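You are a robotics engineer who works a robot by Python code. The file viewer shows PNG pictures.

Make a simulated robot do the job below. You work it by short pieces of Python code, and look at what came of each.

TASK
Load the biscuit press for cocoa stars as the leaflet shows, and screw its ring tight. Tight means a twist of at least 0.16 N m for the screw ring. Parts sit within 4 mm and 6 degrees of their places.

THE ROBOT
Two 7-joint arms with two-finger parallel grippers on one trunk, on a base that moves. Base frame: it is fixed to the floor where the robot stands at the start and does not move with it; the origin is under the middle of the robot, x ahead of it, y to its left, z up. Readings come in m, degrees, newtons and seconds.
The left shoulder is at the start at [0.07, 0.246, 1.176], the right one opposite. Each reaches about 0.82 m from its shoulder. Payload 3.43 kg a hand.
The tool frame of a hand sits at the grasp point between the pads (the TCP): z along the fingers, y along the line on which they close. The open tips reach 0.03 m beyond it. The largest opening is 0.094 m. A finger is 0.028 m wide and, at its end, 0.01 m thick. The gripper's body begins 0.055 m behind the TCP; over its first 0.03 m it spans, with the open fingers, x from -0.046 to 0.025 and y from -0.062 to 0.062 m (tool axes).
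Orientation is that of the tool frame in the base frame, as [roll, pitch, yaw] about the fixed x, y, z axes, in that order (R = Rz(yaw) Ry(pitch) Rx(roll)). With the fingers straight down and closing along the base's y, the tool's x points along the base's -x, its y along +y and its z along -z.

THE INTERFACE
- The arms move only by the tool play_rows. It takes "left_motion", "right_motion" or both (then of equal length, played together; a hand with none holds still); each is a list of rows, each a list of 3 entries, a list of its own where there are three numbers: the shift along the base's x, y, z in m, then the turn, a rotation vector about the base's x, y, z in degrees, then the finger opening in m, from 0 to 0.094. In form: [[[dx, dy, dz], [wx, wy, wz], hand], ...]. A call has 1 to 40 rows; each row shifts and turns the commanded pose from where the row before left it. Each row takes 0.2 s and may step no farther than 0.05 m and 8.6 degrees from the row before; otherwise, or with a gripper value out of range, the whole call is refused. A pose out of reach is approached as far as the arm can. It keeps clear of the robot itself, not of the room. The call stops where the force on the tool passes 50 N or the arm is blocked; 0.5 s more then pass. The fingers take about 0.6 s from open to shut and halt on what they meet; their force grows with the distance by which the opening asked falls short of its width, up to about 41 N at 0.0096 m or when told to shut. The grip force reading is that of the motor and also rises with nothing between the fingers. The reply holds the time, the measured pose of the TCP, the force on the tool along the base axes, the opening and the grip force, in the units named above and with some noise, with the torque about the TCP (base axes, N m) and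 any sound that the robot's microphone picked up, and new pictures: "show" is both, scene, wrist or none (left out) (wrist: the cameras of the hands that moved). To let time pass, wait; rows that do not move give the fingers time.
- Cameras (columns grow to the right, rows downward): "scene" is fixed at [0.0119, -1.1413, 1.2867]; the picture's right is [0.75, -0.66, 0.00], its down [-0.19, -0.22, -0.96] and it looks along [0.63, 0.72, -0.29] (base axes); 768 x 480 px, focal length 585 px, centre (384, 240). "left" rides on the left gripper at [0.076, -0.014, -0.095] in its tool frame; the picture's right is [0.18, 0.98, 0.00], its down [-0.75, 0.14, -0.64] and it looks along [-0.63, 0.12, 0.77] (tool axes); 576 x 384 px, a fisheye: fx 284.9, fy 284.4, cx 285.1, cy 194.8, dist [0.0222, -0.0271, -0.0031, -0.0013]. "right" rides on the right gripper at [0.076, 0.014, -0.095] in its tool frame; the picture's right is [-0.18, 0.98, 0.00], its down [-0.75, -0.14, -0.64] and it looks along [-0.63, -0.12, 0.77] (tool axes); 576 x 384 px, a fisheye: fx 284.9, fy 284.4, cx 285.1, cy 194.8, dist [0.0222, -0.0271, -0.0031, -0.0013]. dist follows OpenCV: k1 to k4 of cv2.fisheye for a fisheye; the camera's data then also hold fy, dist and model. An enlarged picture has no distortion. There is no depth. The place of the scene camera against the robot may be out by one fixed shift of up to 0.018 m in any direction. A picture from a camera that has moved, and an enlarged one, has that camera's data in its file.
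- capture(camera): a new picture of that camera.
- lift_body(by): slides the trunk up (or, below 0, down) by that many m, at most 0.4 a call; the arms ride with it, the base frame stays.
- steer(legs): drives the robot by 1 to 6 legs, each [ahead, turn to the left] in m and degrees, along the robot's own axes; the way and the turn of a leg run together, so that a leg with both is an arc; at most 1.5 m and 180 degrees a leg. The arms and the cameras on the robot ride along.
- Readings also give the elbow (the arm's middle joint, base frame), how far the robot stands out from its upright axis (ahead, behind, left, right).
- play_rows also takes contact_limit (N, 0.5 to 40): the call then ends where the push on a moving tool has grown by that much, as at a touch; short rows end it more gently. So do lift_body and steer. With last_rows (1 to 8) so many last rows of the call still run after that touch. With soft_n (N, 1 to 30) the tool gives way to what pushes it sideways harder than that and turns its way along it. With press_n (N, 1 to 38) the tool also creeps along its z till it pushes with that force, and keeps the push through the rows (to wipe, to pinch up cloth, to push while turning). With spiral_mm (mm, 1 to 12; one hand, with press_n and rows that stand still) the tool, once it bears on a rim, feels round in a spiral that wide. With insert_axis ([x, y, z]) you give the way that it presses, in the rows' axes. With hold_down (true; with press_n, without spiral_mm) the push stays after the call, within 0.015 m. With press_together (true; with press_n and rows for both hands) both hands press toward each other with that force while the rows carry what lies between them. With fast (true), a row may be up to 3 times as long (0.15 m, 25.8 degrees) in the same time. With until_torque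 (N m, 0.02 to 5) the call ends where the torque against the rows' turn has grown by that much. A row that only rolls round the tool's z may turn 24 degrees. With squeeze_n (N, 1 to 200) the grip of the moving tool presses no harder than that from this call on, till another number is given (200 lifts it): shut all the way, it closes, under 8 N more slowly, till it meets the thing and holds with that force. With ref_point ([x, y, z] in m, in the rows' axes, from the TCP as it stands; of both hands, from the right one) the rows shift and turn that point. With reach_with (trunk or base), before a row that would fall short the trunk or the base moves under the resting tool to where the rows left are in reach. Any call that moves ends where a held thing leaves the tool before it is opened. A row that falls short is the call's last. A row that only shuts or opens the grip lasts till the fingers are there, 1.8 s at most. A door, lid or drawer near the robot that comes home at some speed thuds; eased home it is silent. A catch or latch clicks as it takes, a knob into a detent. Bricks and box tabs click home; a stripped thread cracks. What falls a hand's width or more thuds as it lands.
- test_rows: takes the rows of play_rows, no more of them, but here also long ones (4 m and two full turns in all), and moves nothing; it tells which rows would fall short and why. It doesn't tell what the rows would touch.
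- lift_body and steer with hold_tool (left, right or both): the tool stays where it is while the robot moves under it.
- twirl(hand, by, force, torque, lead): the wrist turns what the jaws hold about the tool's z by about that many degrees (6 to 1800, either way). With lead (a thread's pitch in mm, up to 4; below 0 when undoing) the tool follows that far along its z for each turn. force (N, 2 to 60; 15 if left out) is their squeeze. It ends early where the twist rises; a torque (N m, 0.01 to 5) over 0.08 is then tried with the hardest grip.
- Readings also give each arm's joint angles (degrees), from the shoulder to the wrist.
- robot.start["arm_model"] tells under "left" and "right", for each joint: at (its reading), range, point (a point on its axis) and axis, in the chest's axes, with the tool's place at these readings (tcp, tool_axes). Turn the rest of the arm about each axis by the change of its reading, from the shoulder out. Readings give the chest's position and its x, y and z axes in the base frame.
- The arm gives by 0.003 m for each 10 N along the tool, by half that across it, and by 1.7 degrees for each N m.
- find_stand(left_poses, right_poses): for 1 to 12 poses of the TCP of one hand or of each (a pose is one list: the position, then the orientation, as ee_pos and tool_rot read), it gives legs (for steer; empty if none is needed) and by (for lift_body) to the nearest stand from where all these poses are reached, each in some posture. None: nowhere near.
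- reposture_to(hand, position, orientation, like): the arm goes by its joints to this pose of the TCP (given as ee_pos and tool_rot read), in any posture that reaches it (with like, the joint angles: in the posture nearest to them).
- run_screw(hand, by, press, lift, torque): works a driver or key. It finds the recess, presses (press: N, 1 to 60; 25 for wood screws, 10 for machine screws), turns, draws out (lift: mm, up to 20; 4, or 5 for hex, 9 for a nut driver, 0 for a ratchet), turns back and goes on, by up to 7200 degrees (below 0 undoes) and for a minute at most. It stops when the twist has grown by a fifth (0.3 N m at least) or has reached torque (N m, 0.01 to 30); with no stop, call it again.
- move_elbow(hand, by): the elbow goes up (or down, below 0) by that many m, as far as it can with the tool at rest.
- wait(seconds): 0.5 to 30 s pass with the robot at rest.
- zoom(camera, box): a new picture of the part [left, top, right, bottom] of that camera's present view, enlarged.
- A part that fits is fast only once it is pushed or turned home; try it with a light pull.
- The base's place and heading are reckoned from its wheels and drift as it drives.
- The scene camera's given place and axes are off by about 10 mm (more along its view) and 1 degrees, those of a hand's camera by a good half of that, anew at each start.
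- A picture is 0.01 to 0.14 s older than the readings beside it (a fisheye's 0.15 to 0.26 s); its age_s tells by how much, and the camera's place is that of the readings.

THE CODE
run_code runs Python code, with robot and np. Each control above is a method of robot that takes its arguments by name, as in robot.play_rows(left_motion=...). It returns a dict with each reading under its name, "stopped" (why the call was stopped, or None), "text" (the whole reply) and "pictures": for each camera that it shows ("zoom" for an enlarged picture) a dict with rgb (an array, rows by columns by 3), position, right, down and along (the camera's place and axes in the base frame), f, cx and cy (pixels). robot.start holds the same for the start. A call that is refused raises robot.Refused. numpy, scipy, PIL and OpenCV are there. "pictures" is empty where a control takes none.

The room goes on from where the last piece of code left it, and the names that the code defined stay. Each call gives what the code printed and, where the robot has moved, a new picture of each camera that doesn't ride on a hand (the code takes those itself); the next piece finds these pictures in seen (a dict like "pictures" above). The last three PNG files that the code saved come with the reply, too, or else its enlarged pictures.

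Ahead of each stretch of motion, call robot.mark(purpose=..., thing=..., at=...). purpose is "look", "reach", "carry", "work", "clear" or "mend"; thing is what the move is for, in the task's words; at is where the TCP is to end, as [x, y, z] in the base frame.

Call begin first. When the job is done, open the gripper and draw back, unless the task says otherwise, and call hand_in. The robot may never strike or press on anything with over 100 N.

Request:
begin()

```text
The code runs in /workdir/runs/start0.
time_s: 0.0
left_ee_pos: [0.4796, 0.0033, 1.1453]
left_tool_rot: [179.9, 0.0, 179.9]
left_contact_force: [-0.7, -0.3, 0.5]
left_moment: [-0.03, 0.02, -0.01]
left_finger_gap: 0.094
left_finger_force: 0.1
left_joint angles: [151.3, -3.1, 38.5, 84.7, 8.3, -84.4, 65.7]
left_elbow: [0.2271, 0.2112, 1.4198]
right_ee_pos: [0.4118, -0.324, 1.1006]
right_tool_rot: [179.9, -0.1, -180.0]
right_contact_force: [-0.7, -0.3, 1.0]
right_moment: [-0.01, 0.03, 0.03]
right_finger_gap: 0.0941
right_finger_force: 0.0
right_joint angles: [92.2, 76.9, 107.6, 119.0, 49.1, 136.3, 172.5]
right_elbow: [0.1641, -0.5242, 1.187]
trunk travel left (down, up): [-0.756, 0.084]
robot x, y, heading: [0.0038, -0.0039, -0.1]
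stands out: [0.537, 0.272, 0.31, 0.592]
chest position: [0.0004, 0.0, 1.175]
chest axes: [[1.0, 0.0, -0.0001], [0.0, 1.0, 0.0002], [0.0001, -0.0002, 1.0]]
at 0 s; pictures: scene
```

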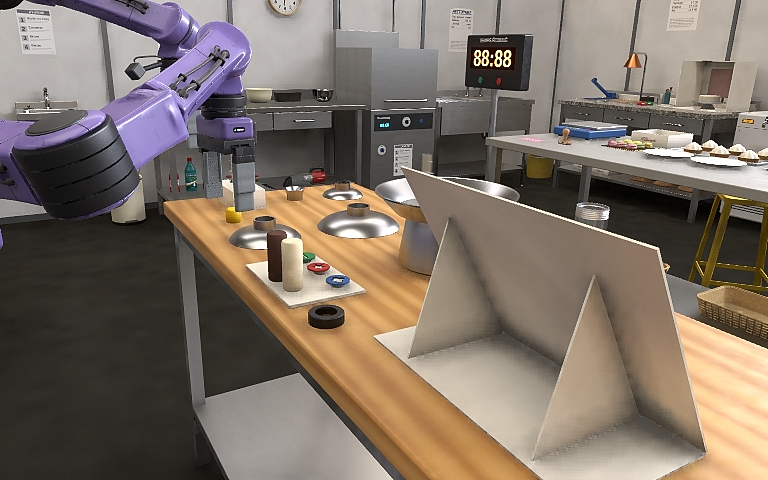

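```python
from PIL import Image
def save(p,name):
    Image.fromarray(p['rgb']).save(name)
print(robot.start.keys())
l=robot.capture(camera='left'); r=robot.capture(camera='right')
print(l.keys()); print(l['text'])
save(l['pictures']['left'],'l.png'); save(r['pictures']['right'],'r.png')
z=robot.zoom(camera='scene',box=[200,160,460,340]); save(z['pictures']['zoom'],'z.png')
for k,v in l['pictures']['left'].items():
    if k!='rgb': print(k,v)
for k,v in z['pictures']['zoom'].items():
    if k!='rgb': print(k,v)
print(robot.start['arm_model'])
```

```text
dict_keys(['stopped', 'text', 'time_s', 'left_ee_pos', 'left_tool_rot', 'left_contact_force', 'left_moment', 'left_finger_gap', 'left_finger_force', 'left_joint angles', 'left_elbow', 'right_ee_pos', 'right_tool_rot', 'right_contact_force', 'right_moment', 'right_finger_gap', 'right_finger_force', 'right_joint angles', 'right_elbow', 'trunk travel left (down, up)', 'robot x, y, heading', 'stands out', 'chest position', 'chest axes', 'pictures', 'arm_model'])
dict_keys(['stopped', 'text', 'taken', 'pictures'])
taken
position [ 0.4027 -0.0103  1.2409]
right [-1.828e-01  9.832e-01  2.000e-04]
down [0.7544 0.1402 0.6412]
along [ 0.6304  0.1174 -0.7673]
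f 284.9
cx 285.1
cy 194.8
fy 284.4
dist [ 0.0222 -0.0271 -0.0031 -0.0013]
model fisheye
age_s 0.233
position [ 0.0119 -1.1413  1.2867]
right [ 0.7538 -0.6571  0.    ]
down [-0.1927 -0.221  -0.956 ]
along [ 0.6282  0.7207 -0.2932]
f 1561.2
cx 528.0
cy 213.3
age_s 0.043
{'left': {'at': [151.29, -3.07, 38.51, 84.74, 8.3, -84.41, 65.66], 'range': [[-66.0, 170.0], [-23.0, 147.0], [-147.0, 147.0], [2.0, 144.0], [-164.0, 164.0], [-164.0, 164.0], [-172.0, 172.0]], 'point': [[0.0699, 0.1773, 0.0], [0.0699, 0.2465, 0.0], [0.1115, 0.2418, 0.0761], [0.2286, 0.2126, 0.2416], [0.3171, 0.1459, 0.234], [0.4789, 0.0039, 0.1606], [0.4789, 0.0039, 0.1056]], 'axis': [[0.0, -1.0, 0.0002], [-0.8771, 0.0001, 0.4803], [-0.4796, 0.0534, -0.8759], [0.5663, 0.7813, -0.2625], [-0.7115, 0.6241, 0.3229], [-0.789, -0.3568, 0.5001], [-0.0002, 0.0003, 1.0]], 'slides': [False, False, False, False, False, False, False], 'tcp': [0.4789, 0.0039, -0.0294], 'tool_axes': [[-1.0, -0.0001, -0.0002], [-0.0001, 1.0, -0.0003], [0.0002, -0.0003, -1.0]]}, 'right': {'at': [92.24, 76.94, 107.61, 119.01, 49.1, 136.27, 172.46], 'range': [[-66.0, 170.0], [-23.0, 147.0], [-147.0, 147.0], [2.0, 144.0], [-164.0, 164.0], [-164.0, 164.0], [-172.0, 172.0]], 'point': [[0.0699, -0.1769, 0.0001], [0.0699, -0.2461, 0.0001], [0.0895, -0.3307, 0.0009], [0.1624, -0.5217, 0.0128], [0.2554, -0.4732, 0.0491], [0.4127, -0.3229, 0.1155], [0.4127, -0.3229, 0.0605]], 'axis': [[0.0, -1.0, 0.0002], [0.0392, -0.0002, -0.9992], [0.2258, -0.9741, 0.009], [-0.3319, -0.0682, 0.9409], [0.6914, 0.6609, 0.2918], [0.114, 0.8584, -0.5002], [0.0003, 0.0, -1.0]], 'slides': [False, False, False, False, False, False, False], 'tcp': [0.4127, -0.3229, -0.0745], 'tool_axes': [[-1.0, 0.0002, -0.0003], [0.0002, 1.0, 0.0], [0.0003, 0.0, -1.0]]}}
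at 0 s; pictures: l.png, r.png, z.png
```

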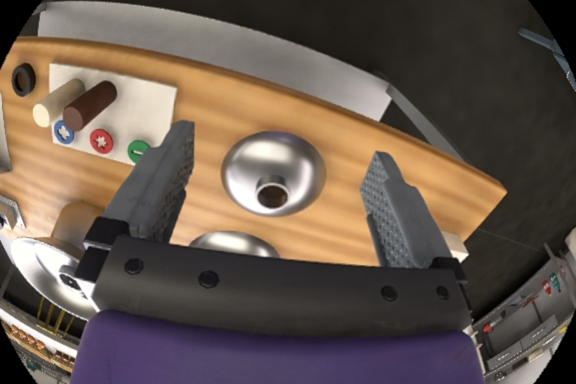

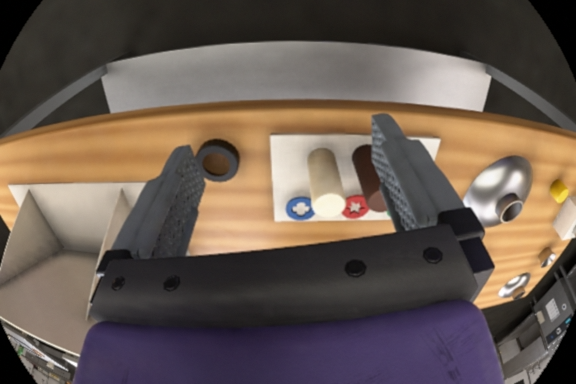

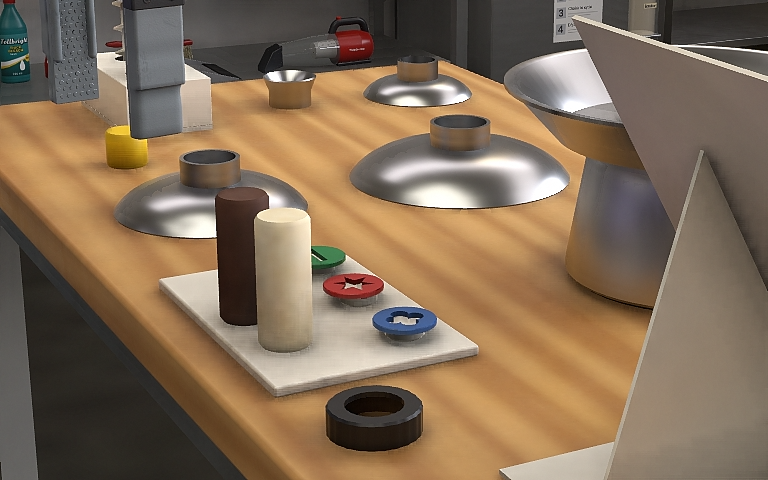

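```python
z=robot.zoom(camera='scene',box=[360,130,700,340]); save(z['pictures']['zoom'],'z1.png')
z=robot.zoom(camera='left',box=[0,120,200,320]); save(z['pictures']['zoom'],'z2.png')
z=robot.zoom(camera='right',box=[0,150,200,380]); save(z['pictures']['zoom'],'z3.png')
```

```text
at 0 s; pictures: z1.png, z2.png, z3.png
```

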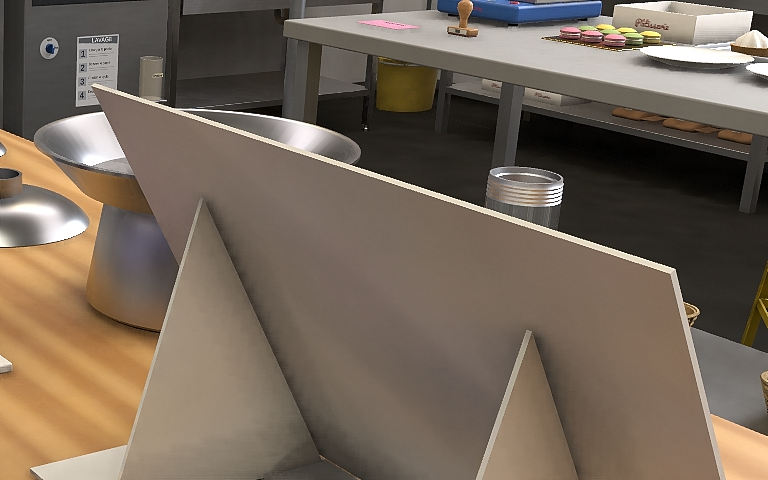

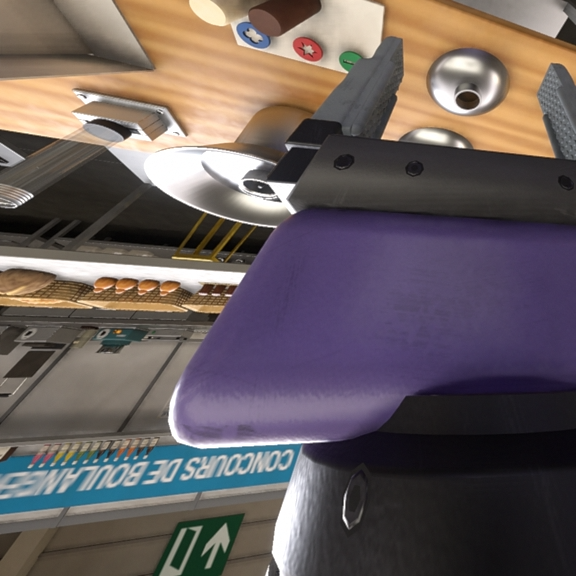

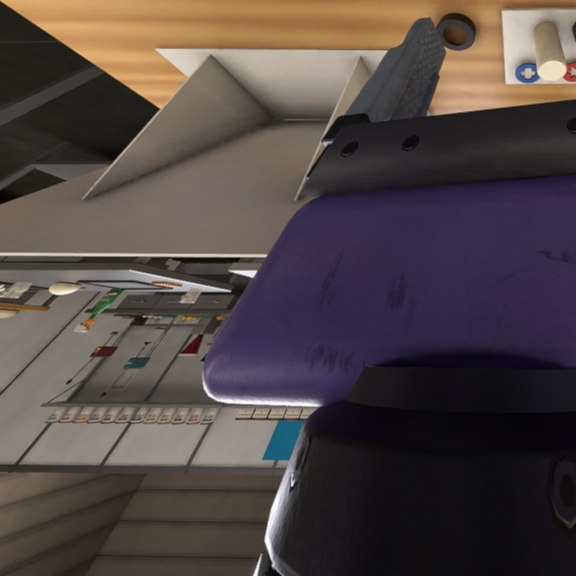

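```python
import cv2
from scipy.spatial.transform import Rotation as Rot
def ray(p,u,v):
    if p.get('model')=='fisheye':
        K=np.array([[p['f'],0,p['cx']],[0,p['fy'],p['cy']],[0,0,1]])
        xd=(u-p['cx'])/p['f']; yd=(v-p['cy'])/p['fy']; rd=np.hypot(xd,yd)
        k=p['dist']; th=rd
        for i in range(50):
            fv=th*(1+k[0]*th**2+k[1]*th**4+k[2]*th**6+k[3]*th**8)-rd
            df=1+3*k[0]*th**2+5*k[1]*th**4+7*k[2]*th**6+9*k[3]*th**8
            th-=fv/df
        s=np.sin(th)/max(rd,1e-9); c=np.array([xd*s,yd*s,np.cos(th)])
    else:
        c=np.array([(u-p['cx'])/p['f'],(v-p['cy'])/p.get('fy',p['f']),1.])
    d=c[0]*np.array(p['right'])+c[1]*np.array(p['down'])+c[2]*np.array(p['along'])
    return np.array(p['position'],float),d/np.linalg.norm(d)
def proj(p,X):
    d=np.array(X,float)-np.array(p['position']); c=np.array([d@p['right'],d@p['down'],d@p['along']])
    if p.get('model')=='fisheye':
        r=np.hypot(c[0],c[1]); th=np.arctan2(r,c[2]); k=p['dist']
        rd=th*(1+k[0]*th**2+k[1]*th**4+k[2]*th**6+k[3]*th**8)
        return np.array([p['cx']+p['f']*rd*c[0]/r,p['cy']+p['fy']*rd*c[1]/r])
    return np.array([p['cx']+p['f']*c[0]/c[2],p['cy']+p.get('fy',p['f'])*c[1]/c[2]])
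def onz(p,u,v,z):
    o,d=ray(p,u,v); return o+d*(z-o[2])/d[2]
def tri(*obs):
    A=np.zeros((3,3));b=np.zeros(3); rs=[ray(*o) for o in obs]
    for o,d in rs:
        M=np.eye(3)-np.outer(d,d);A+=M;b+=M@o
    X=np.linalg.solve(A,b)
    return X,[round(float(np.linalg.norm(np.cross(X-o,d))),4) for o,d in rs]
np.set_printoptions(precision=4,suppress=True)
S0=robot.start['pictures']['scene']; L0=l['pictures']['left']; R0=r['pictures']['right']
print('ring',tri((S0,326,311),(L0,22,80),(R0,217,162)))
print('blue',tri((S0,338,280),(L0,64,131),(R0,300,208)))
print('red',tri((S0,319,267),(L0,101,141),(R0,355,207)))
print('green',tri((S0,306,257),(L0,139,152)))
print('vanilla top',tri((S0,292,241),(L0,41,116),(R0,329,205)))
print('cocoa top',tri((S0,277,233),(L0,72,119)))
print('tray corner',tri((S0,290,306),(L0,51,63),(R0,270,134)))
print('tray corner',tri((S0,247,264),(L0,177,87),(R0,440,139)))
print('tray corner',tri((S0,365,291),(R0,275,221)))
print('easel base corner',tri((S0,374,337),(R0,150,182)))
zl=robot.zoom(camera='left',box=[0,170,60,260]); save(zl['pictures']['zoom'],'z1.png')
zr=robot.zoom(camera='right',box=[260,120,420,230]); save(zr['pictures']['zoom'],'z2.png')
zs=robot.zoom(camera='scene',box=[540,180,668,260]); save(zs['pictures']['zoom'],'z3.png')
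```

```text
ring (array([ 0.5151, -0.4263,  0.8995]), [0.0032, 0.0064, 0.0054])
blue (array([ 0.6085, -0.3341,  0.9026]), [0.0035, 0.0054, 0.0054])
red (array([ 0.6205, -0.2567,  0.9038]), [0.0034, 0.0048, 0.0051])
green (array([ 0.6348, -0.1867,  0.9054]), [0.0014, 0.0014])
vanilla top (array([ 0.5385, -0.2967,  0.9819]), [0.0039, 0.0058, 0.0055])
cocoa top (array([ 0.5431, -0.2347,  0.9848]), [0.0018, 0.0018])
tray corner (array([ 0.4941, -0.3528,  0.89  ]), [0.004, 0.0066, 0.0054])
tray corner (array([ 0.5315, -0.1317,  0.8941]), [0.0046, 0.004, 0.0067])
tray corner (array([ 0.6317, -0.3801,  0.8914]), [0.002, 0.002])
easel base corner (array([ 0.5206, -0.5381,  0.8963]), [0.0028, 0.0028])
at 0 s; pictures: z1.png, z2.png, z3.png
```

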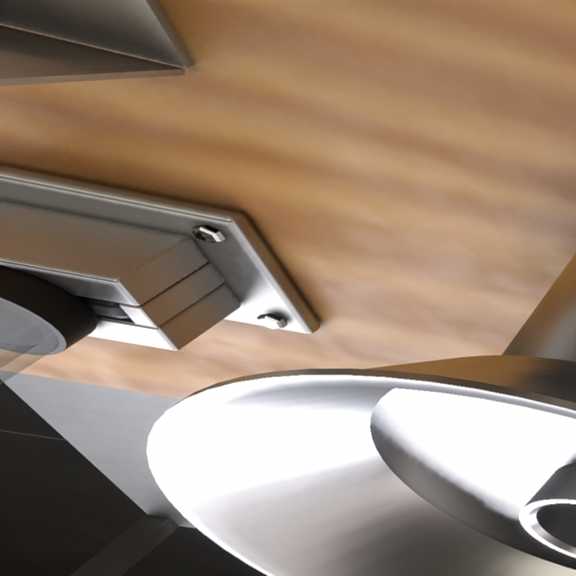

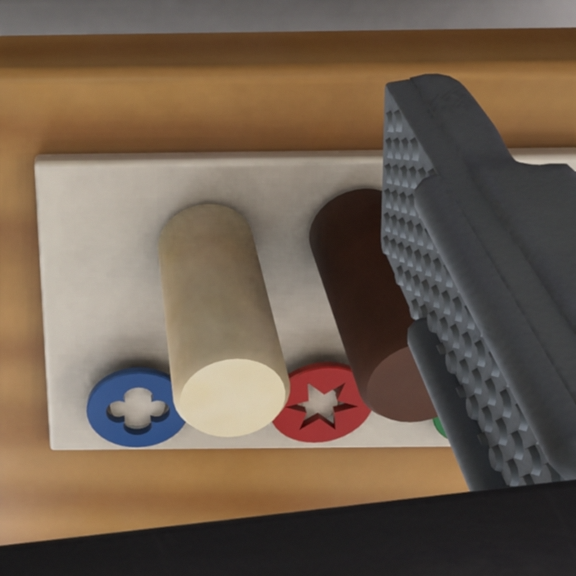

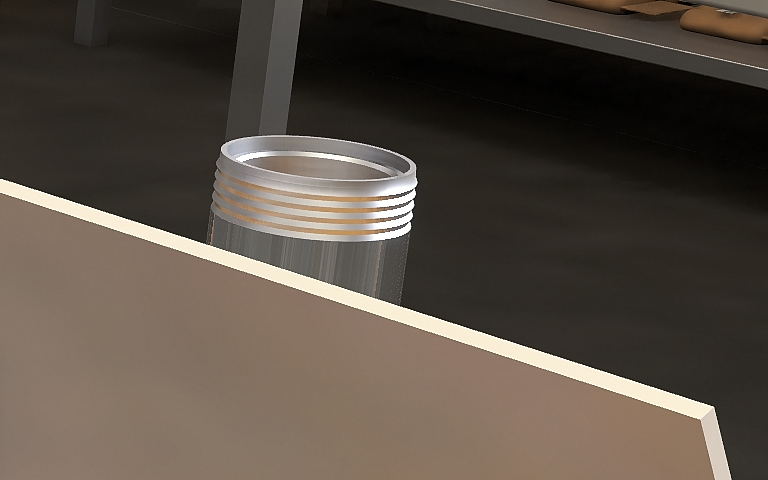

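```python
zl=robot.zoom(camera='left',box=[0,120,200,320]); ZL=zl['pictures']['zoom']
zr=robot.zoom(camera='right',box=[0,150,200,380]); ZR=zr['pictures']['zoom']
print({k:v for k,v in ZL.items() if k!='rgb'})
print('board bottom right',onz(S0,706,452,0.89))
print('board bottom left',onz(ZL,154,69,0.887))
print('barrel top',tri((S0,592,206),(ZL,8,198)))
print('barrel bot',onz(ZL,107,131,0.93),onz(ZL,107,131,0.92))
print('plate',onz(ZL,75,90,0.89),onz(ZL,166,105,0.89),onz(ZL,186,135,0.89))
print('gusset1 top',tri((S0,450,218),(ZR,295,198)))
print('gusset2 top',tri((S0,595,276),(ZR,83,198)))
print('gusset1 bot',tri((S0,409,358),(ZR,361,57)))
print('gusset2 bot',tri((S0,533,459),(ZR,211,55)))
for zz in (1.08,1.1,1.12,1.14):
    print(zz,'top edge',onz(S0,401,168,zz),onz(S0,659,248,zz),onz(ZR,0,255,zz),onz(ZR,262,254,zz))
print('big bowl',onz(S0,420,273,0.887),tri((S0,447,186),(ZL,256,186)))
zl=robot.zoom(camera='left',box=[0,180,24,260]); save(zl['pictures']['zoom'],'z1.png')
zl=robot.zoom(camera='left',box=[0,90,50,250]); save(zl['pictures']['zoom'],'z2.png')
```

```text
{'position': array([ 0.4027, -0.0103,  1.2409]), 'right': array([-0.1828,  0.9832,  0.0002]), 'down': array([0.7544, 0.1402, 0.6412]), 'along': array([ 0.6304,  0.1174, -0.7673]), 'f': 222.6, 'cx': 477.2, 'cy': 98.4, 'age_s': 0.233}
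board bottom right [ 0.6156 -0.9681  0.89  ]
board bottom left [ 0.7333 -0.562   0.887 ]
barrel top (array([ 0.8719, -0.6685,  1.0677]), [0.0061, 0.0061])
barrel bot [ 0.8849 -0.7012  0.93  ] [ 0.9004 -0.7234  0.92  ]
plate [ 0.8158 -0.7478  0.89  ] [ 0.8285 -0.5976  0.89  ] [ 0.9292 -0.6175  0.89  ]
gusset1 top (array([ 0.5874, -0.6185,  1.0821]), [0.0009, 0.0009])
gusset2 top (array([ 0.5405, -0.8622,  1.0805]), [0.0031, 0.0031])
gusset1 bot (array([ 0.5313, -0.6033,  0.8853]), [0.0038, 0.0038])
gusset2 bot (array([ 0.4833, -0.8474,  0.8822]), [0.0044, 0.0044])
1.08 top edge [ 0.8049 -0.2835  1.08  ] [ 0.6731 -0.8653  1.08  ] [ 0.7323 -1.404   1.08  ] [ 0.8172 -0.8925  1.08  ]
1.1 top edge [ 0.7282 -0.3665  1.1   ] [ 0.6091 -0.892   1.1   ] [ 0.6641 -1.2154  1.1   ] [ 0.7343 -0.792   1.1   ]
1.12 top edge [ 0.6515 -0.4495  1.12  ] [ 0.5451 -0.9187  1.12  ] [ 0.5958 -1.0268  1.12  ] [ 0.6515 -0.6915  1.12  ]
1.14 top edge [ 0.5747 -0.5325  1.14  ] [ 0.4812 -0.9454  1.14  ] [ 0.5276 -0.8383  1.14  ] [ 0.5686 -0.5911  1.14  ]
big bowl [ 0.7762 -0.3722  0.887 ] (array([ 0.8689, -0.347 ,  1.035 ]), [0.0098, 0.0098])
at 0 s; pictures: z1.png, z2.png
```

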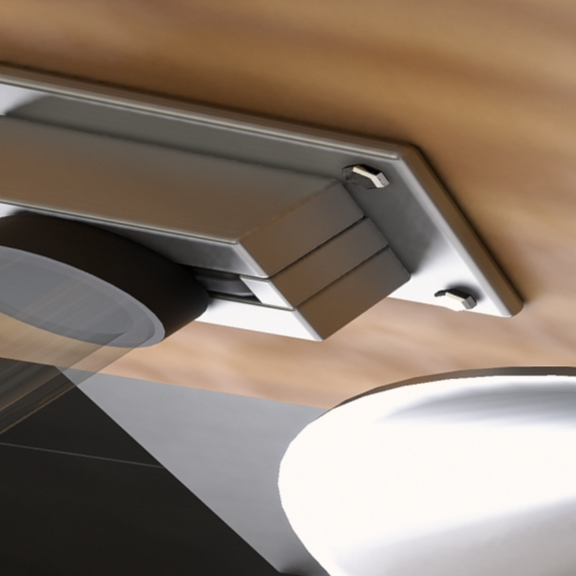

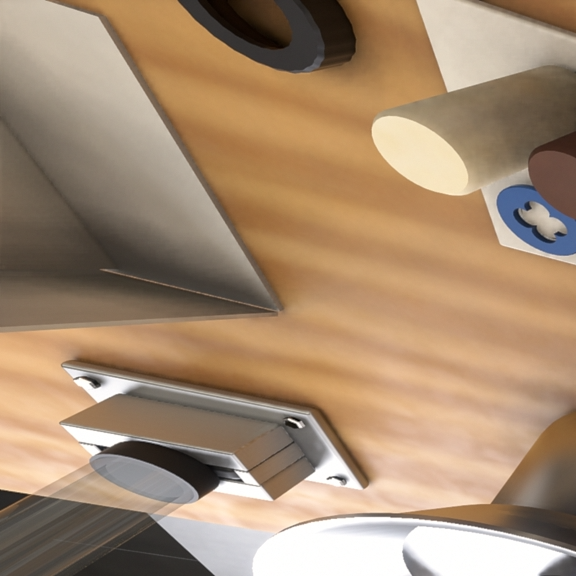

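```python
zt=0.885
print('front edge R',[onz(R0,u,v,zt) for u,v in [(20,135),(150,108),(300,99),(450,107),(550,127)]])
print('front edge S',[onz(S0,u,v,zt) for u,v in [(164,202),(300,345),(432,479)]])
print('front edge L',[onz(L0,u,v,zt) for u,v in [(30,37),(200,62),(380,122),(507,190)]])
print('far edge S',[onz(S0,u,v,zt) for u,v in [(355,183),(680,315),(767,348)]])
print('far edge L',[onz(ZL,u,v,zt) for u,v in [(30,165),(100,150)]])
print('shelf',tri((R0,102,62),(L0,41,2)), tri((R0,487,63),(L0,388,82),(S0,195,402)))
print('leg',onz(S0,198,462,0))
print(onz(ZL,10,155,zt))
dn=[180,0,180]
P=[[0.543,-0.235,0.97],[0.62,-0.257,0.915],[0.515,-0.426,0.915],[0.872,-0.669,1.07],[0.872,-0.669,1.19]]
for kw in ('left_poses','right_poses'):
    try:
        f=robot.find_stand(**{kw:[p+dn for p in P]}); print(kw,f['text'])
    except Exception as e: print(e)
    try:
        f=robot.find_stand(**{kw:[p+dn for p in P[3:]]}); print(kw,f['text'])
    except Exception as e: print(e)
zl=robot.zoom(camera='left',box=[0,150,120,384]); save(zl['pictures']['zoom'],'z1.png')
zs=robot.zoom(camera='scene',box=[600,220,768,380]); save(zs['pictures']['zoom'],'z2.png')
zs=robot.zoom(camera='scene',box=[0,180,480,480]); save(zs['pictures']['zoom'],'z3.png')
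```

```text
front edge R [array([ 0.3804, -0.7731,  0.885 ]), array([ 0.4234, -0.4958,  0.885 ]), array([ 0.4542, -0.3143,  0.885 ]), array([ 0.4863, -0.1237,  0.885 ]), array([0.5279, 0.0985, 0.885 ])]
front edge S [array([0.6331, 0.5653, 0.885 ]), array([ 0.4316, -0.471 ,  0.885 ]), array([ 0.3712, -0.8024,  0.885 ])]
front edge L [array([ 0.4505, -0.4084,  0.885 ]), array([ 0.4997, -0.1014,  0.885 ]), array([0.5393, 0.1509, 0.885 ]), array([0.6008, 0.4824, 0.885 ])]
far edge S [array([1.2356, 0.4139, 0.885 ]), array([ 0.9634, -0.7933,  0.885 ]), array([ 0.9408, -0.9274,  0.885 ])]
far edge L [array([ 1.1588, -1.1326,  0.885 ]), array([ 1.0438, -0.882 ,  0.885 ])]
shelf (array([ 0.3693, -0.9286,  0.3549]), [0.0117, 0.0117]) (array([0.5984, 0.3868, 0.3045]), [0.0076, 0.0078, 0.0057])
leg [0.6312 0.5181 0.    ]
[ 1.1125 -1.1348  0.885 ]
left_poses legs: [[0.0, -83.7], [0.6792, 0.0], [0.0, 23.7]]
by: 0.0
left_poses legs: [[0.0, -74.1], [0.546, 0.0], [0.0, -15.9]]
by: 0.0
right_poses legs: [[0.0, -81.9], [0.5303, 0.0], [0.0, 141.9]]
by: 0.0
right_poses legs: [[0.0, -74.1], [0.546, 0.0], [0.0, 134.1]]
by: 0.0
at 0 s; pictures: scene, z1.png, z2.png, z3.png
```

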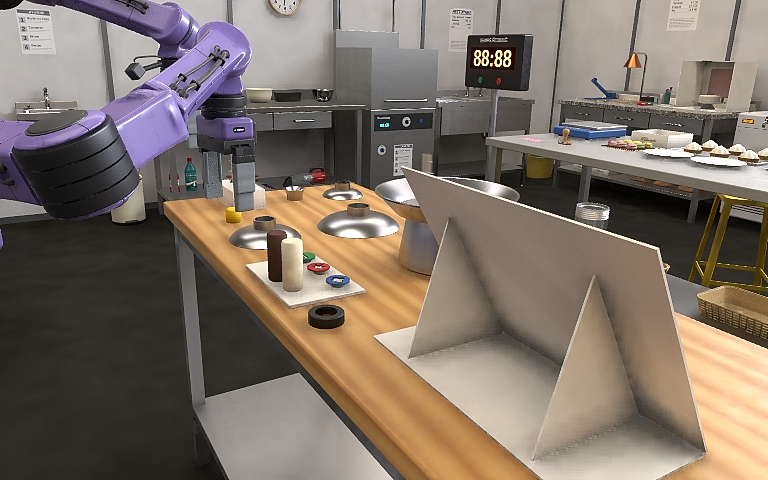

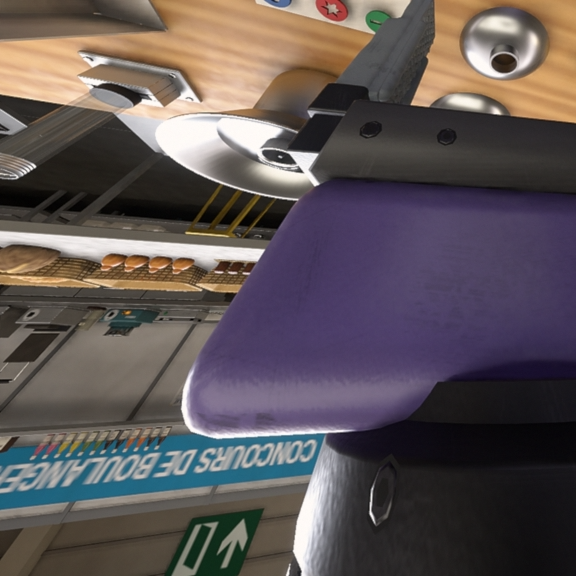

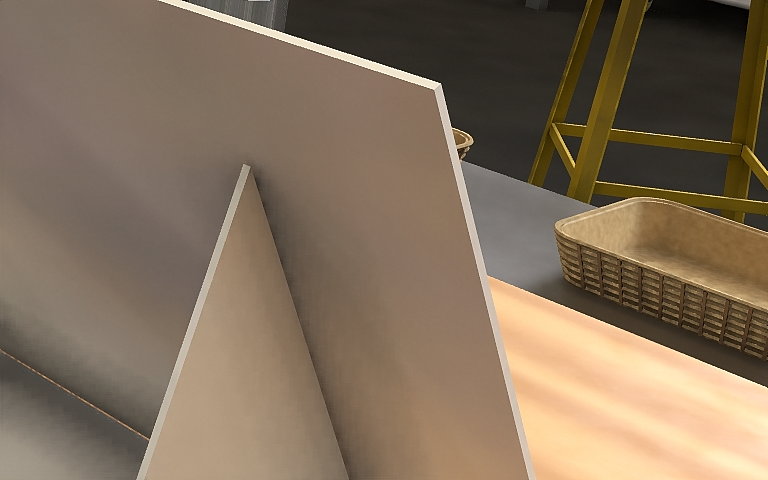

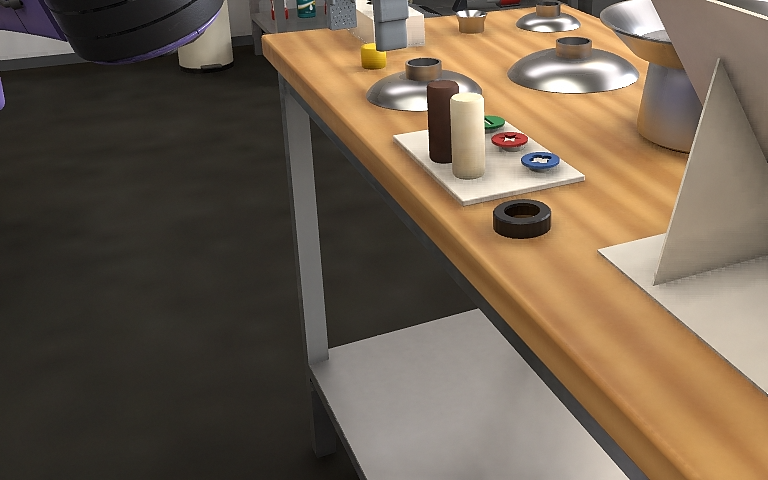

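```python
zr=robot.zoom(camera='right',box=[0,0,300,60]); ZR2=zr['pictures']['zoom']
im=np.clip((ZR2['rgb']/255.)**0.6*255,0,255).astype(np.uint8).copy()
for x in (-0.6,-0.3,0,0.3):
    for y in (0,-0.5,-1.0,-1.5):
        u=proj(ZR2,[x,y,0]); cv2.circle(im,tuple(int(a) for a in u),3,(255,0,0),-1); cv2.putText(im,f'{x},{y}',tuple(int(a) for a in u),0,0.35,(255,255,0))
Image.fromarray(im).save('z1.png')
AM=robot.start['arm_model']
def fk(q,side='left'):
    m=AM[side]; R=np.eye(3); t=np.zeros(3); pts=[];axs=[]
    for i in range(7):
        a=np.array(m['axis'][i]);a/=np.linalg.norm(a);p=np.array(m['point'][i])
        pts.append(R@p+t);axs.append(R@a)
        Ri=Rot.from_rotvec(a*np.radians(q[i]-m['at'][i])).as_matrix()
        t=R@(p-Ri@p)+t; R=R@Ri
    return R@np.array(m['tcp'])+t, R@np.array(m['tool_axes']).T, np.array(pts), np.array(axs)
def ik(q,p,Rt,side='left',it=60):
    q=np.array(q,float); rg=np.array(AM[side]['range'])
    for k in range(it):
        P,R,pts,axs=fk(q,side)
        e=np.r_[p-P,0.2*Rot.from_matrix(Rt@R.T).as_rotvec()]
        if np.linalg.norm(e)<2e-4: break
        J=np.vstack([np.cross(axs,P-pts).T,0.2*axs.T])
        dq=J.T@np.linalg.solve(J@J.T+1e-4*np.eye(6),e)
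        q=np.clip(q+np.clip(np.degrees(dq),-5,5),rg[:,0]+2,rg[:,1]-2)
    return q,np.linalg.norm(e)
def Rz(a): return Rot.from_euler('z',a,degrees=True).as_matrix()
def Rdown(az): return Rot.from_euler('xyz',[180,0,az],degrees=True).as_matrix()
def sim(base,h,cz,q,way,n=15):
    c=np.array([base[0],base[1],cz]);Rc=Rz(h)
    P,R,_,_=fk(q); P=Rc@P+c;R=Rc@R
    for name,p,Rt in way:
        p=np.array(p,float); w=Rot.from_matrix(Rt@R.T).as_rotvec(); worst=0
        for s in np.linspace(0,1,n+1)[1:]:
            q,e=ik(q,Rc.T@(P+s*(p-P)-c),Rc.T@Rot.from_rotvec(w*s).as_matrix()@R); worst=max(worst,e)
        P,R=p,Rt
        print(f'{name:8s}',np.round(q),round(worst,4),'elbow',np.round(Rc@fk(q)[2][3]+c,2))
    return q
way=[('a',[0.5,-0.95,1.28],Rdown(60)),('look',[0.74,-0.72,1.28],Rdown(20)),('b',[0.7,-0.4,1.2],Rdown(60)),('dough',[0.543,-0.235,0.985],Rdown(86)),('up',[0.6,-0.3,1.2],Rdown(86)),('bar',[0.872,-0.669,1.2],Rdown(86)),('in',[0.872,-0.669,1.1],Rdown(86)),('up',[0.8,-0.55,1.15],Rdown(70)),('disc',[0.62,-0.257,0.925],Rdown(50)),('up',[0.68,-0.35,1.15],Rdown(50)),('in',[0.872,-0.669,1.1],Rdown(50)),('up',[0.7,-0.42,1.15],Rdown(70)),('ring',[0.515,-0.426,0.92],Rdown(80)),('up',[0.65,-0.42,1.15],Rdown(80)),('in',[0.872,-0.669,1.09],Rdown(80))]
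for b,h in [((0.093,-0.565),-81),((0.085,-0.62),-70),((0.078,-0.679),-60)]:
    print(b,h); sim(b,h,1.25,AM['left']['at'],way)
```

```text
(0.093, -0.565) -81
a        [ 168.   52.   28.  101.  -13. -115.   25.] 0.0002 elbow [ 0.57 -0.63  1.43]
look     [ 168.    6.  -68.   95.   36.  -90. -123.] 0.109 elbow [ 0.42 -0.66  1.53]
b        [ 168.   20. -117.  105.   43.  -76. -145.] 0.0002 elbow [ 0.47 -0.62  1.51]
dough    [ 107.   84.  -94.  108.  120.  -92. -170.] 0.0403 elbow [ 0.63 -0.55  1.25]
up       [  86.   74. -110.  109.  143. -148. -136.] 0.0197 elbow [ 0.64 -0.61  1.26]
bar      [ 101.   35. -109.   69.  135. -133.  -70.] 0.0002 elbow [ 0.57 -0.78  1.3 ]
in       [  86.   33.  -99.   75.  139. -124.  -77.] 0.0001 elbow [ 0.56 -0.79  1.24]
up       [  85.   37. -105.   96.  144. -137. -109.] 0.0001 elbow [ 0.57 -0.78  1.24]
disc     [  20.   52.  -29.   98.  162. -121. -170.] 0.0336 elbow [ 0.59 -0.59  1.08]
up       [  63.   62.  -89.  106.  162. -155. -150.] 0.0289 elbow [ 0.63 -0.65  1.2 ]
in       [  77.   35. -102.   75.  157. -135. -105.] 0.0002 elbow [ 0.57 -0.78  1.2 ]
up       [  73.   50.  -98.  111.  155. -151. -126.] 0.0 elbow [ 0.61 -0.71  1.21]
ring     [  62.   33.  -45.  139.  162. -111. -164.] 0.0002 elbow [ 0.55 -0.76  1.12]
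up       [  80.   47. -102.  121.  141. -142. -132.] 0.0 elbow [ 0.6  -0.73  1.22]
in       [  86.   33.  -97.   75.  137. -121.  -85.] 0.0 elbow [ 0.56 -0.79  1.24]
(0.085, -0.62) -70
a        [ 165.   42.   31.  102.  -10. -107.   14.] 0.0 elbow [ 0.54 -0.62  1.46]
look     [ 168.    6.  -57.   94.   34.  -90. -123.] 0.1056 elbow [ 0.42 -0.65  1.53]
b        [ 168.   18. -105.  103.   39.  -75. -142.] 0.0002 elbow [ 0.47 -0.61  1.51]
dough    [ 168.   64. -135.  106.   87.  -64. -170.] 0.045 elbow [ 0.59 -0.51  1.36]
up       [ 157.   31. -131.  107.   64.  -84. -149.] 0.0394 elbow [ 0.52 -0.62  1.48]
bar      [132.  24. -80.  67.  74. -99. -78.] 0.0001 elbow [ 0.54 -0.73  1.41]
in       [122.  26. -74.  73.  76. -86. -88.] 0.0001 elbow [ 0.56 -0.75  1.37]
up       [ 134.   22.  -88.   94.   73.  -85. -123.] 0.0002 elbow [ 0.53 -0.73  1.43]
disc     [ 168.   43. -126.  106.   29.  -28. -170.] 0.2272 elbow [ 0.55 -0.55  1.44]
up       [ 167.   27. -112.  104.   45.  -69. -167.] 0.2066 elbow [ 0.5  -0.59  1.49]
in       [ 136.   31.  -64.   73.   53.  -76. -118.] 0.0 elbow [ 0.56 -0.71  1.41]
up       [ 158.   22. -103.  109.   50.  -69. -141.] 0.0 elbow [ 0.5  -0.64  1.49]
ring     [ 168.   34. -115.  141.   33.   -4. -170.] 0.1636 elbow [ 0.52 -0.57  1.47]
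up       [ 157.   16. -106.  119.   51.  -67. -138.] 0.1404 elbow [ 0.48 -0.66  1.5 ]
in       [132.  30. -66.  73.  59. -77. -91.] 0.0 elbow [ 0.56 -0.72  1.4 ]
(0.078, -0.679) -60
a        [ 161.   40.   38.  103.   -9. -106.   11.] 0.0 elbow [ 0.52 -0.62  1.46]
look     [ 168.    7.  -48.   91.   31.  -90. -123.] 0.0792 elbow [ 0.41 -0.66  1.52]
b        [ 168.   19.  -95.   98.   36.  -76. -140.] 0.0002 elbow [ 0.46 -0.6   1.51]
dough    [ 168.   57. -124.  101.   71.  -56. -170.] 0.0268 elbow [ 0.55 -0.5   1.39]
up       [ 157.   28. -120.  102.   59.  -83. -146.] 0.0188 elbow [ 0.5  -0.61  1.48]
bar      [130.  21. -72.  62.  72. -99. -77.] 0.0001 elbow [ 0.54 -0.73  1.41]
in       [121.  22. -67.  69.  73. -86. -87.] 0.0001 elbow [ 0.56 -0.75  1.37]
up       [ 134.   19.  -80.   89.   69.  -84. -122.] 0.0002 elbow [ 0.53 -0.72  1.43]
disc     [ 168.   54. -117.   96.   39.  -35. -170.] 0.1631 elbow [ 0.55 -0.51  1.4 ]
up       [ 166.   27. -102.   99.   41.  -69. -164.] 0.1415 elbow [ 0.49 -0.58  1.49]
in       [ 132.   28.  -56.   69.   51.  -78. -117.] 0.0 elbow [ 0.56 -0.7   1.4 ]
up       [ 158.   21.  -93.  104.   47.  -69. -139.] 0.0 elbow [ 0.49 -0.63  1.49]
ring     [ 168.   39. -106.  136.   34.   -6. -170.] 0.1257 elbow [ 0.52 -0.55  1.46]
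up       [ 157.   15.  -97.  115.   48.  -67. -137.] 0.0998 elbow [ 0.47 -0.65  1.5 ]
in       [128.  26. -58.  69.  57. -78. -90.] 0.0 elbow [ 0.56 -0.72  1.39]
at 0 s; pictures: z1.png
```

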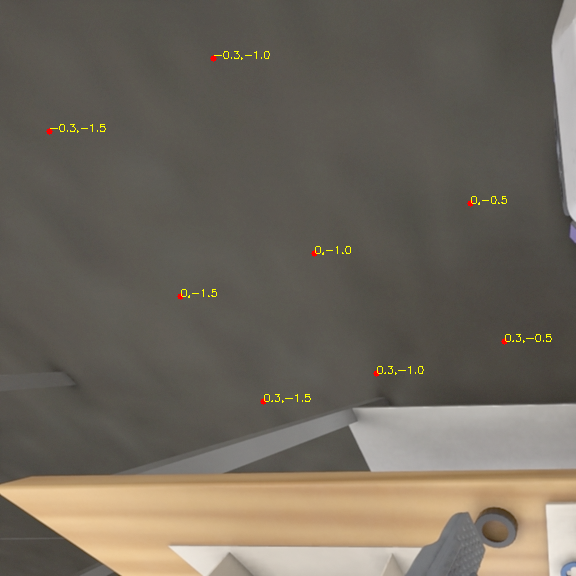

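```python
def sols(p,Rt,base,h,cz,side,N=60,seed=0):
    rng=np.random.default_rng(seed); rg=np.array(AM[side]['range']); c=np.array([base[0],base[1],cz]);Rc=Rz(h); out=[]
    for i in range(N):
        q0=rng.uniform(rg[:,0],rg[:,1]); q0[5]=abs(q0[5])*np.sign(AM[side]['at'][5])
        q,e=ik(q0,Rc.T@(np.array(p)-c),Rc.T@Rt,side,it=70)
        if e<5e-4:
            out.append((q,Rc@fk(q,side)[2][3]+c,np.min(np.minimum(q-rg[:,0],rg[:,1]-q))))
    return sorted(out,key=lambda a:-a[1][2])
def sim(base,h,cz,q,way,n=15,side='left'):
    c=np.array([base[0],base[1],cz]);Rc=Rz(h)
    P,R,_,_=fk(q,side); P=Rc@P+c;R=Rc@R
    for name,p,Rt in way:
        p=np.array(p,float); w=Rot.from_matrix(Rt@R.T).as_rotvec(); worst=0
        for s in np.linspace(0,1,n+1)[1:]:
            q,e=ik(q,Rc.T@(P+s*(p-P)-c),Rc.T@Rot.from_rotvec(w*s).as_matrix()@R,side); worst=max(worst,e)
        P,R=p,Rt
        print(f'{name:8s}',np.round(q),round(worst,4),'elbow',np.round(Rc@fk(q,side)[2][3]+c,2))
    return q
way=[('a',[0.5,-0.95,1.24],Rdown(90)),('look',[0.76,-0.72,1.24],Rdown(70)),('b',[0.75,-0.45,1.2],Rdown(160)),('dough',[0.543,-0.235,0.985],Rdown(240)),('up',[0.6,-0.3,1.15],Rdown(230)),('bar',[0.872,-0.669,1.2],Rdown(180)),('in',[0.872,-0.669,1.1],Rdown(180)),('up',[0.8,-0.55,1.15],Rdown(190)),('disc',[0.62,-0.257,0.925],Rdown(235)),('up',[0.68,-0.35,1.15],Rdown(220)),('in',[0.872,-0.669,1.1],Rdown(180)),('up',[0.7,-0.42,1.15],Rdown(180)),('ring',[0.515,-0.426,0.92],Rdown(180)),('up',[0.65,-0.42,1.15],Rdown(180)),('in',[0.872,-0.669,1.09],Rdown(180))]
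for b,h in [((0.093,-0.565),-81),((0.085,-0.62),-70),((0.078,-0.679),-60)]:
    print(b,h); sim(b,h,1.25,AM['left']['at'],way)
t=robot.test_rows(left_motion=[[[0,0.4,0],[0,0,0],0.094],[[-0.4,0.25,-0.1],[0,0,90],0.094]]); print(t['text'])
```

```text
(0.093, -0.565) -81
a        [ 168.   53.   24.  106.  -19. -107.   52.] 0.0008 elbow [ 0.58 -0.62  1.42]
look     [  86.   26.  145.   13.  146. -162.  170.] 0.6295 elbow [ 0.5  -0.84  1.25]
b        [ -50.  144.   65.   96.   88. -104.  170.] 0.7472 elbow [ 0.56 -0.72  1.4 ]
dough    [ 27. 143.  25. 108.  42. -40. -15.] 0.5747 elbow [ 0.51 -0.44  1.44]
up       [-14. 145.  40. 112.  61. -74. -10.] 0.0002 elbow [ 0.53 -0.6   1.47]
bar      [ -64.  145.   80.   70.  107. -116.   16.] 0.0654 elbow [ 0.57 -0.76  1.35]
in       [-54. 145. 100.  75.  75. -85.   6.] 0.0391 elbow [ 0.56 -0.74  1.38]
up       [ 49. 145. 103.  96. -30. -91.  67.] 0.0165 elbow [ 0.51 -0.41  1.4 ]
disc     [ 168.  145.   99.  142.  162. -146.   58.] 0.5377 elbow [ 0.53 -0.52  1.04]
up       [ 168.  145.   81.  127.  162. -162.   47.] 0.4848 elbow [ 0.53 -0.53  1.03]
in       [ 168.  145.   52.   78.  162. -159.   48.] 0.4335 elbow [ 0.53 -0.54  1.03]
up       [ 168.  145.   70.  123.  162. -162.   15.] 0.4172 elbow [ 0.53 -0.53  1.03]
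ring     [ 168.  145.   32.  142.  162. -162.   76.] 0.5721 elbow [ 0.52 -0.54  1.02]
up       [ 168.  145.   56.  142.  162. -162.   13.] 0.5575 elbow [ 0.53 -0.54  1.03]
in       [ 168.  143.   48.   74.  162. -162.   48.] 0.4289 elbow [ 0.53 -0.54  1.03]
(0.085, -0.62) -70
a        [168.  36.  20. 106. -11. -93.  34.] 0.0002 elbow [ 0.52 -0.62  1.48]
look     [168.  12. -54.  94.  27. -83. -73.] 0.1712 elbow [ 0.45 -0.64  1.52]
b        [166.  20. -96.  97.  39. -77. -31.] 0.0002 elbow [ 0.48 -0.61  1.5 ]
dough    [ 168.   64. -135.  106.   87.  -64.  -29.] 0.0002 elbow [ 0.59 -0.51  1.36]
up       [ 152.   38. -127.  110.   72.  -80.  -13.] 0.0 elbow [ 0.55 -0.61  1.45]
bar      [133.  25. -78.  67.  71. -98.  16.] 0.0001 elbow [ 0.54 -0.73  1.42]
in       [124.  27. -72.  73.  73. -84.   7.] 0.0001 elbow [ 0.56 -0.74  1.38]
up       [135.  22. -88.  94.  72. -84.  -3.] 0.0001 elbow [ 0.53 -0.73  1.43]
disc     [ 142.   72. -106.   96.   94.  -64.  -23.] 0.0 elbow [ 0.62 -0.53  1.3 ]
up       [ 138.   38. -114.  104.   82.  -88.   -9.] 0.0 elbow [ 0.57 -0.66  1.42]
in       [120.  26. -75.  73.  80. -87.   6.] 0.0 elbow [ 0.56 -0.76  1.37]
up       [ 136.   27. -106.  109.   78.  -84.  -41.] 0.0 elbow [ 0.54 -0.7   1.43]
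ring     [ 137.   51.  -86.  138.  114.  -48. -110.] 0.0 elbow [ 0.61 -0.62  1.37]
up       [ 135.   23. -109.  119.   77.  -83.  -48.] 0.0 elbow [ 0.53 -0.72  1.44]
in       [119.  26. -74.  73.  80. -86.   5.] 0.0 elbow [ 0.56 -0.76  1.36]
(0.078, -0.679) -60
a        [165.  34.  27. 108. -10. -92.  31.] 0.0 elbow [ 0.5  -0.62  1.48]
look     [ 168.   88.   36.   87.    9. -162.   47.] 0.1185 elbow [ 0.59 -0.5   1.27]
b        [165.  21. -85.  92.  36. -78. -29.] 0.0197 elbow [ 0.48 -0.61  1.5 ]
dough    [ 168.   58. -124.  101.   72.  -57.  -23.] 0.0002 elbow [ 0.56 -0.5   1.38]
up       [ 155.   32. -117.  105.   62.  -76.   -8.] 0.0 elbow [ 0.52 -0.6   1.47]
bar      [134.  23. -67.  62.  64. -97.  19.] 0.0001 elbow [ 0.54 -0.72  1.42]
in       [125.  24. -63.  69.  65. -82.   9.] 0.0001 elbow [ 0.56 -0.73  1.39]
up       [138.  19. -78.  89.  63. -81.  -0.] 0.0001 elbow [ 0.52 -0.71  1.44]
disc     [145.  67. -99.  90.  80. -57. -19.] 0.0 elbow [ 0.59 -0.52  1.32]
up       [ 143.   32. -105.   99.   71.  -82.   -6.] 0.0 elbow [ 0.55 -0.64  1.44]
in       [122.  23. -65.  69.  71. -85.   8.] 0.0 elbow [ 0.56 -0.74  1.38]
up       [143.  22. -96. 104.  66. -78. -37.] 0.0 elbow [ 0.52 -0.68  1.46]
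ring     [ 156.   46.  -91.  134.   97.  -29. -113.] 0.0002 elbow [ 0.56 -0.56  1.41]
up       [ 144.   17. -100.  115.   65.  -75.  -44.] 0.0001 elbow [ 0.5  -0.69  1.47]
in       [122.  23. -65.  69.  71. -83.   7.] 0.0 elbow [ 0.56 -0.74  1.37]
every row is in reach
at 0 s; pictures: scene
```

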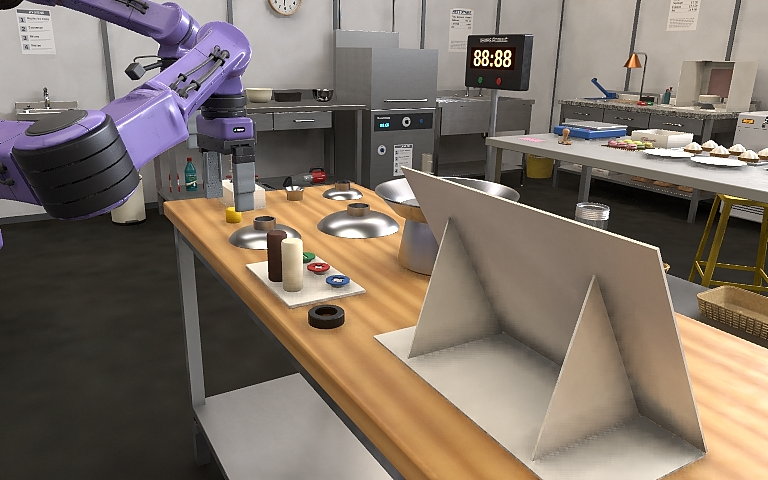

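```python
print({k:v for k,v in t.items() if k!='pictures'})
wayR=[('b',[0.78,-0.5,1.23],Rdown(240)),('look',[0.76,-0.75,1.24],Rdown(260)),('b',[0.75,-0.45,1.2],Rdown(260)),('dough',[0.543,-0.235,0.985],Rdown(266)),('up',[0.6,-0.3,1.15],Rdown(266)),('bar',[0.872,-0.669,1.2],Rdown(266)),('in',[0.872,-0.669,1.1],Rdown(266)),('up',[0.8,-0.55,1.15],Rdown(266)),('disc',[0.62,-0.257,0.925],Rdown(260)),('up',[0.68,-0.35,1.15],Rdown(260)),('in',[0.872,-0.669,1.1],Rdown(260)),('up',[0.7,-0.42,1.15],Rdown(260)),('ring',[0.515,-0.426,0.92],Rdown(300)),('up',[0.65,-0.42,1.15],Rdown(300)),('in',[0.872,-0.669,1.09],Rdown(300))]
sim((0.079,-0.529),60,1.25,AM['right']['at'],wayR,side='right')
def test_at(base,h,dz,way,side):
    P=np.array(robot.start[side+'_ee_pos']);R=Rot.from_euler('xyz',robot.start[side+'_tool_rot'],degrees=True).as_matrix(); rows=[]
    for n,p,Rt in way:
        p2=Rz(h).T@(np.array(p)-[base[0],base[1],dz]);R2=Rz(h).T@Rt
        rows.append([(p2-P).tolist(),np.degrees(Rot.from_matrix(R2@R.T).as_rotvec()).tolist(),0.06]);P,R=p2,R2
    return robot.test_rows(**{side+'_motion':rows})['text']
print(test_at((0.079,-0.529),60,0.075,wayR,'right'))
wayL=[('a',[0.6,-1.02,1.24],Rdown(100)),('look',[0.8,-0.75,1.24],Rdown(80)),('b',[0.78,-0.45,1.2],Rdown(160))]+way[3:]
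for b,h in [((0.093,-0.565),-81),((0.085,-0.62),-70),((0.078,-0.679),-60),((0.078,-0.70),-50)]:
    print(b,h,test_at(b,h,0.075,wayL[:-1],'left'))
    sim(b,h,1.25,AM['left']['at'],wayL[:9])
```

```text
{'stopped': None, 'text': 'every row is in reach', 'every row is in reach': ''}
b        [ 88.  92. 120.  88.  16. 162. 102.] 0.0042 elbow [ 0.59 -0.72  1.26]
look     [ 81. 126. 122.  87.  31. 152.  59.] 0.0002 elbow [ 0.47 -0.84  1.29]
b        [ 96.  91. 106.  95.  32. 148. 105.] 0.0 elbow [ 0.59 -0.72  1.26]
dough    [ 76.  59.  94. 106.  49. 102. 169.] 0.0 elbow [ 0.61 -0.56  1.21]
up       [ 97.  73.  97. 110.  51. 128. 146.] 0.0 elbow [ 0.62 -0.63  1.27]
bar      [ 84.  99. 121.  61.  18. 148.  55.] 0.0001 elbow [ 0.57 -0.75  1.27]
in       [ 95. 104.  94.  68.  44. 121.  76.] 0.0002 elbow [ 0.56 -0.77  1.25]
up       [ 95. 103. 100.  90.  40. 133.  92.] 0.0001 elbow [ 0.56 -0.77  1.25]
disc     [ 83.  62.  77.  95.  60.  85. 170.] 0.0008 elbow [ 0.62 -0.57  1.22]
up       [111.  81.  81. 103.  51. 126. 138.] 0.0 elbow [ 0.61 -0.67  1.27]
in       [108. 104.  86.  68.  37. 125.  79.] 0.0 elbow [ 0.56 -0.77  1.24]
up       [114.  93.  81. 107.  45. 133. 126.] 0.0 elbow [ 0.59 -0.72  1.25]
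ring     [ 99.  94.  52. 137.  43.  84. 143.] 0.0 elbow [ 0.58 -0.73  1.23]
up       [112.  96.  84. 117.  46. 134.  93.] 0.0 elbow [ 0.58 -0.74  1.25]
in       [105. 105.  86.  68.  41. 121.  41.] 0.0 elbow [ 0.56 -0.77  1.24]
Traceback (most recent call last):
  File "code8", line 11, in <module>
    print(test_at((0.079,-0.529),60,0.075,wayR,'right'))
          ~~~~~~~^^^^^^^^^^^^^^^^^^^^^^^^^^^^^^^^^^^^^^
  File "code8", line 10, in test_at
    return robot.test_rows(**{side+'_motion':rows})['text']
           ~~~~~~~~~~~~~~~^^^^^^^^^^^^^^^^^^^^^^^^^
Refused: row 15 goes too far
at 0 s; pictures: scene
```

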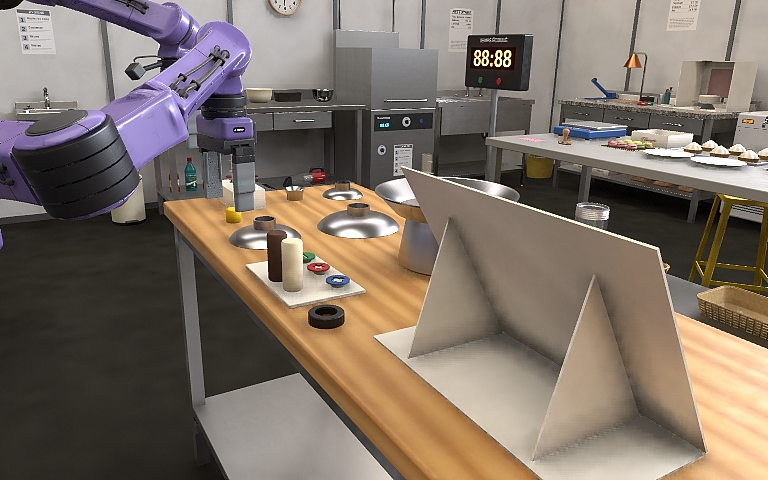

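```python
print(test_at((0.079,-0.529),60,0.075,wayR[:13],'right'))
wayL=[('a',[0.6,-1.02,1.24],Rdown(100)),('look',[0.8,-0.75,1.24],Rdown(80)),('b',[0.78,-0.45,1.2],Rdown(160))]+way[3:]
for b,h in [((0.093,-0.565),-81),((0.085,-0.62),-70),((0.078,-0.679),-60),((0.078,-0.70),-50)]:
    print(b,h,test_at(b,h,0.075,wayL[:13],'left'))
    sim(b,h,1.25,AM['left']['at'],wayL[:9])
```

```text
every row is in reach
(0.093, -0.565) -81 every row is in reach
a        [155.  37.  11.  77.  -8. -99.  32.] 0.0 elbow [ 0.54 -0.69  1.45]
look     [168.  22. -59.  82.  25. -87. -55.] 0.2415 elbow [ 0.49 -0.64  1.5 ]
b        [ 168.   26. -106.   92.   43.  -80.  -30.] 0.0002 elbow [ 0.51 -0.61  1.49]
dough    [ 164.   79. -145.  108.  109.  -82.  -28.] 0.0002 elbow [ 0.63 -0.54  1.29]
up       [ 148.   51. -138.  112.   87.  -91.  -16.] 0.0 elbow [ 0.59 -0.63  1.4 ]
bar      [ 131.   30.  -91.   69.   81. -102.   15.] 0.0001 elbow [ 0.54 -0.74  1.4 ]
in       [121.  33. -82.  75.  84. -89.   5.] 0.0001 elbow [ 0.56 -0.76  1.36]
up       [129.  29. -98.  96.  84. -91.  -5.] 0.0001 elbow [ 0.54 -0.75  1.4 ]
disc     [ 135.   81. -108.   98.  108.  -74.  -23.] 0.0 elbow [ 0.64 -0.56  1.27]
(0.085, -0.62) -70 every row is in reach
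a        [150.  31.  20.  78.  -7. -98.  30.] 0.0 elbow [ 0.53 -0.69  1.46]
look     [ 168.   88.   39.   77.   -1. -162.   52.] 0.1007 elbow [ 0.62 -0.53  1.27]
b        [ 108.   55.  140.    9.  147. -157.  170.] 0.7243 elbow [ 0.61 -0.68  1.33]
dough    [ -64.   60.  145.   12.  162. -162.  170.] 0.7191 elbow [ 0.52 -0.39  1.16]
up       [ -64.   54.  145.    4.  162. -162.  170.] 0.4643 elbow [ 0.5  -0.38  1.15]
bar      [  98.   87.  145.   14.  137. -162.  170.] 0.7013 elbow [ 0.62 -0.53  1.28]
in       [  98.   87.  145.   14.  137. -162.  170.] 0.741 elbow [ 0.62 -0.53  1.28]
up       [  98.   87.  145.   14.  137. -162.  170.] 0.7373 elbow [ 0.62 -0.53  1.28]
disc     [ 168.  -21.  145.    4.  162. -162.  170.] 1.1077 elbow [ 0.24 -0.67  1.51]
(0.078, -0.679) -60 every row is in reach
a        [148.  27.  27.  79.  -7. -97.  27.] 0.0 elbow [ 0.51 -0.7   1.46]
look     [ 168.   77.   29.   78.  -28. -139.    7.] 0.0006 elbow [ 0.59 -0.51  1.32]
b        [168.  27. -82.  84.  32. -80. -23.] 0.2154 elbow [ 0.49 -0.59  1.49]
dough    [ 168.   58. -124.  101.   72.  -57.  -23.] 0.0002 elbow [ 0.56 -0.5   1.38]
up       [ 155.   32. -117.  105.   62.  -76.   -8.] 0.0 elbow [ 0.52 -0.6   1.47]
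bar      [134.  23. -67.  62.  64. -97.  19.] 0.0001 elbow [ 0.54 -0.72  1.42]
in       [125.  24. -63.  69.  65. -82.   9.] 0.0001 elbow [ 0.56 -0.73  1.39]
up       [138.  19. -78.  89.  63. -81.  -0.] 0.0001 elbow [ 0.52 -0.71  1.44]
disc     [145.  67. -99.  90.  80. -57. -19.] 0.0 elbow [ 0.59 -0.52  1.32]
(0.078, -0.7) -50 every row is in reach
a        [140.  18.  35.  71.  -4. -99.  25.] 0.0 elbow [ 0.49 -0.7   1.45]
look     [ 153.   56.   24.   71.  -21. -115.  -15.] 0.0 elbow [ 0.56 -0.52  1.39]
b        [ 106.  108.  103.   82.  -28. -161.   74.] 0.0099 elbow [ 0.49 -0.37  1.24]
dough    [ 136.  145.   97.  116.  -56. -162.  114.] 0.241 elbow [ 0.36 -0.35  1.09]
up       [ 107.  145.  106.  107.  -25. -162.  126.] 0.2227 elbow [ 0.32 -0.31  1.19]
bar      [ 114.   70.   82.   55.  -41. -135.   84.] 0.0019 elbow [ 0.59 -0.52  1.3 ]
in       [ 103.   75.   80.   62.  -50. -115.   74.] 0.0001 elbow [ 0.58 -0.5   1.27]
up       [ 111.  100.   87.   86.  -43. -138.   97.] 0.0001 elbow [ 0.52 -0.39  1.24]
disc     [ 89. 145.  68.  92. -67. -80.  74.] 0.0084 elbow [ 0.31 -0.3   1.24]
at 0 s; pictures: scene
```

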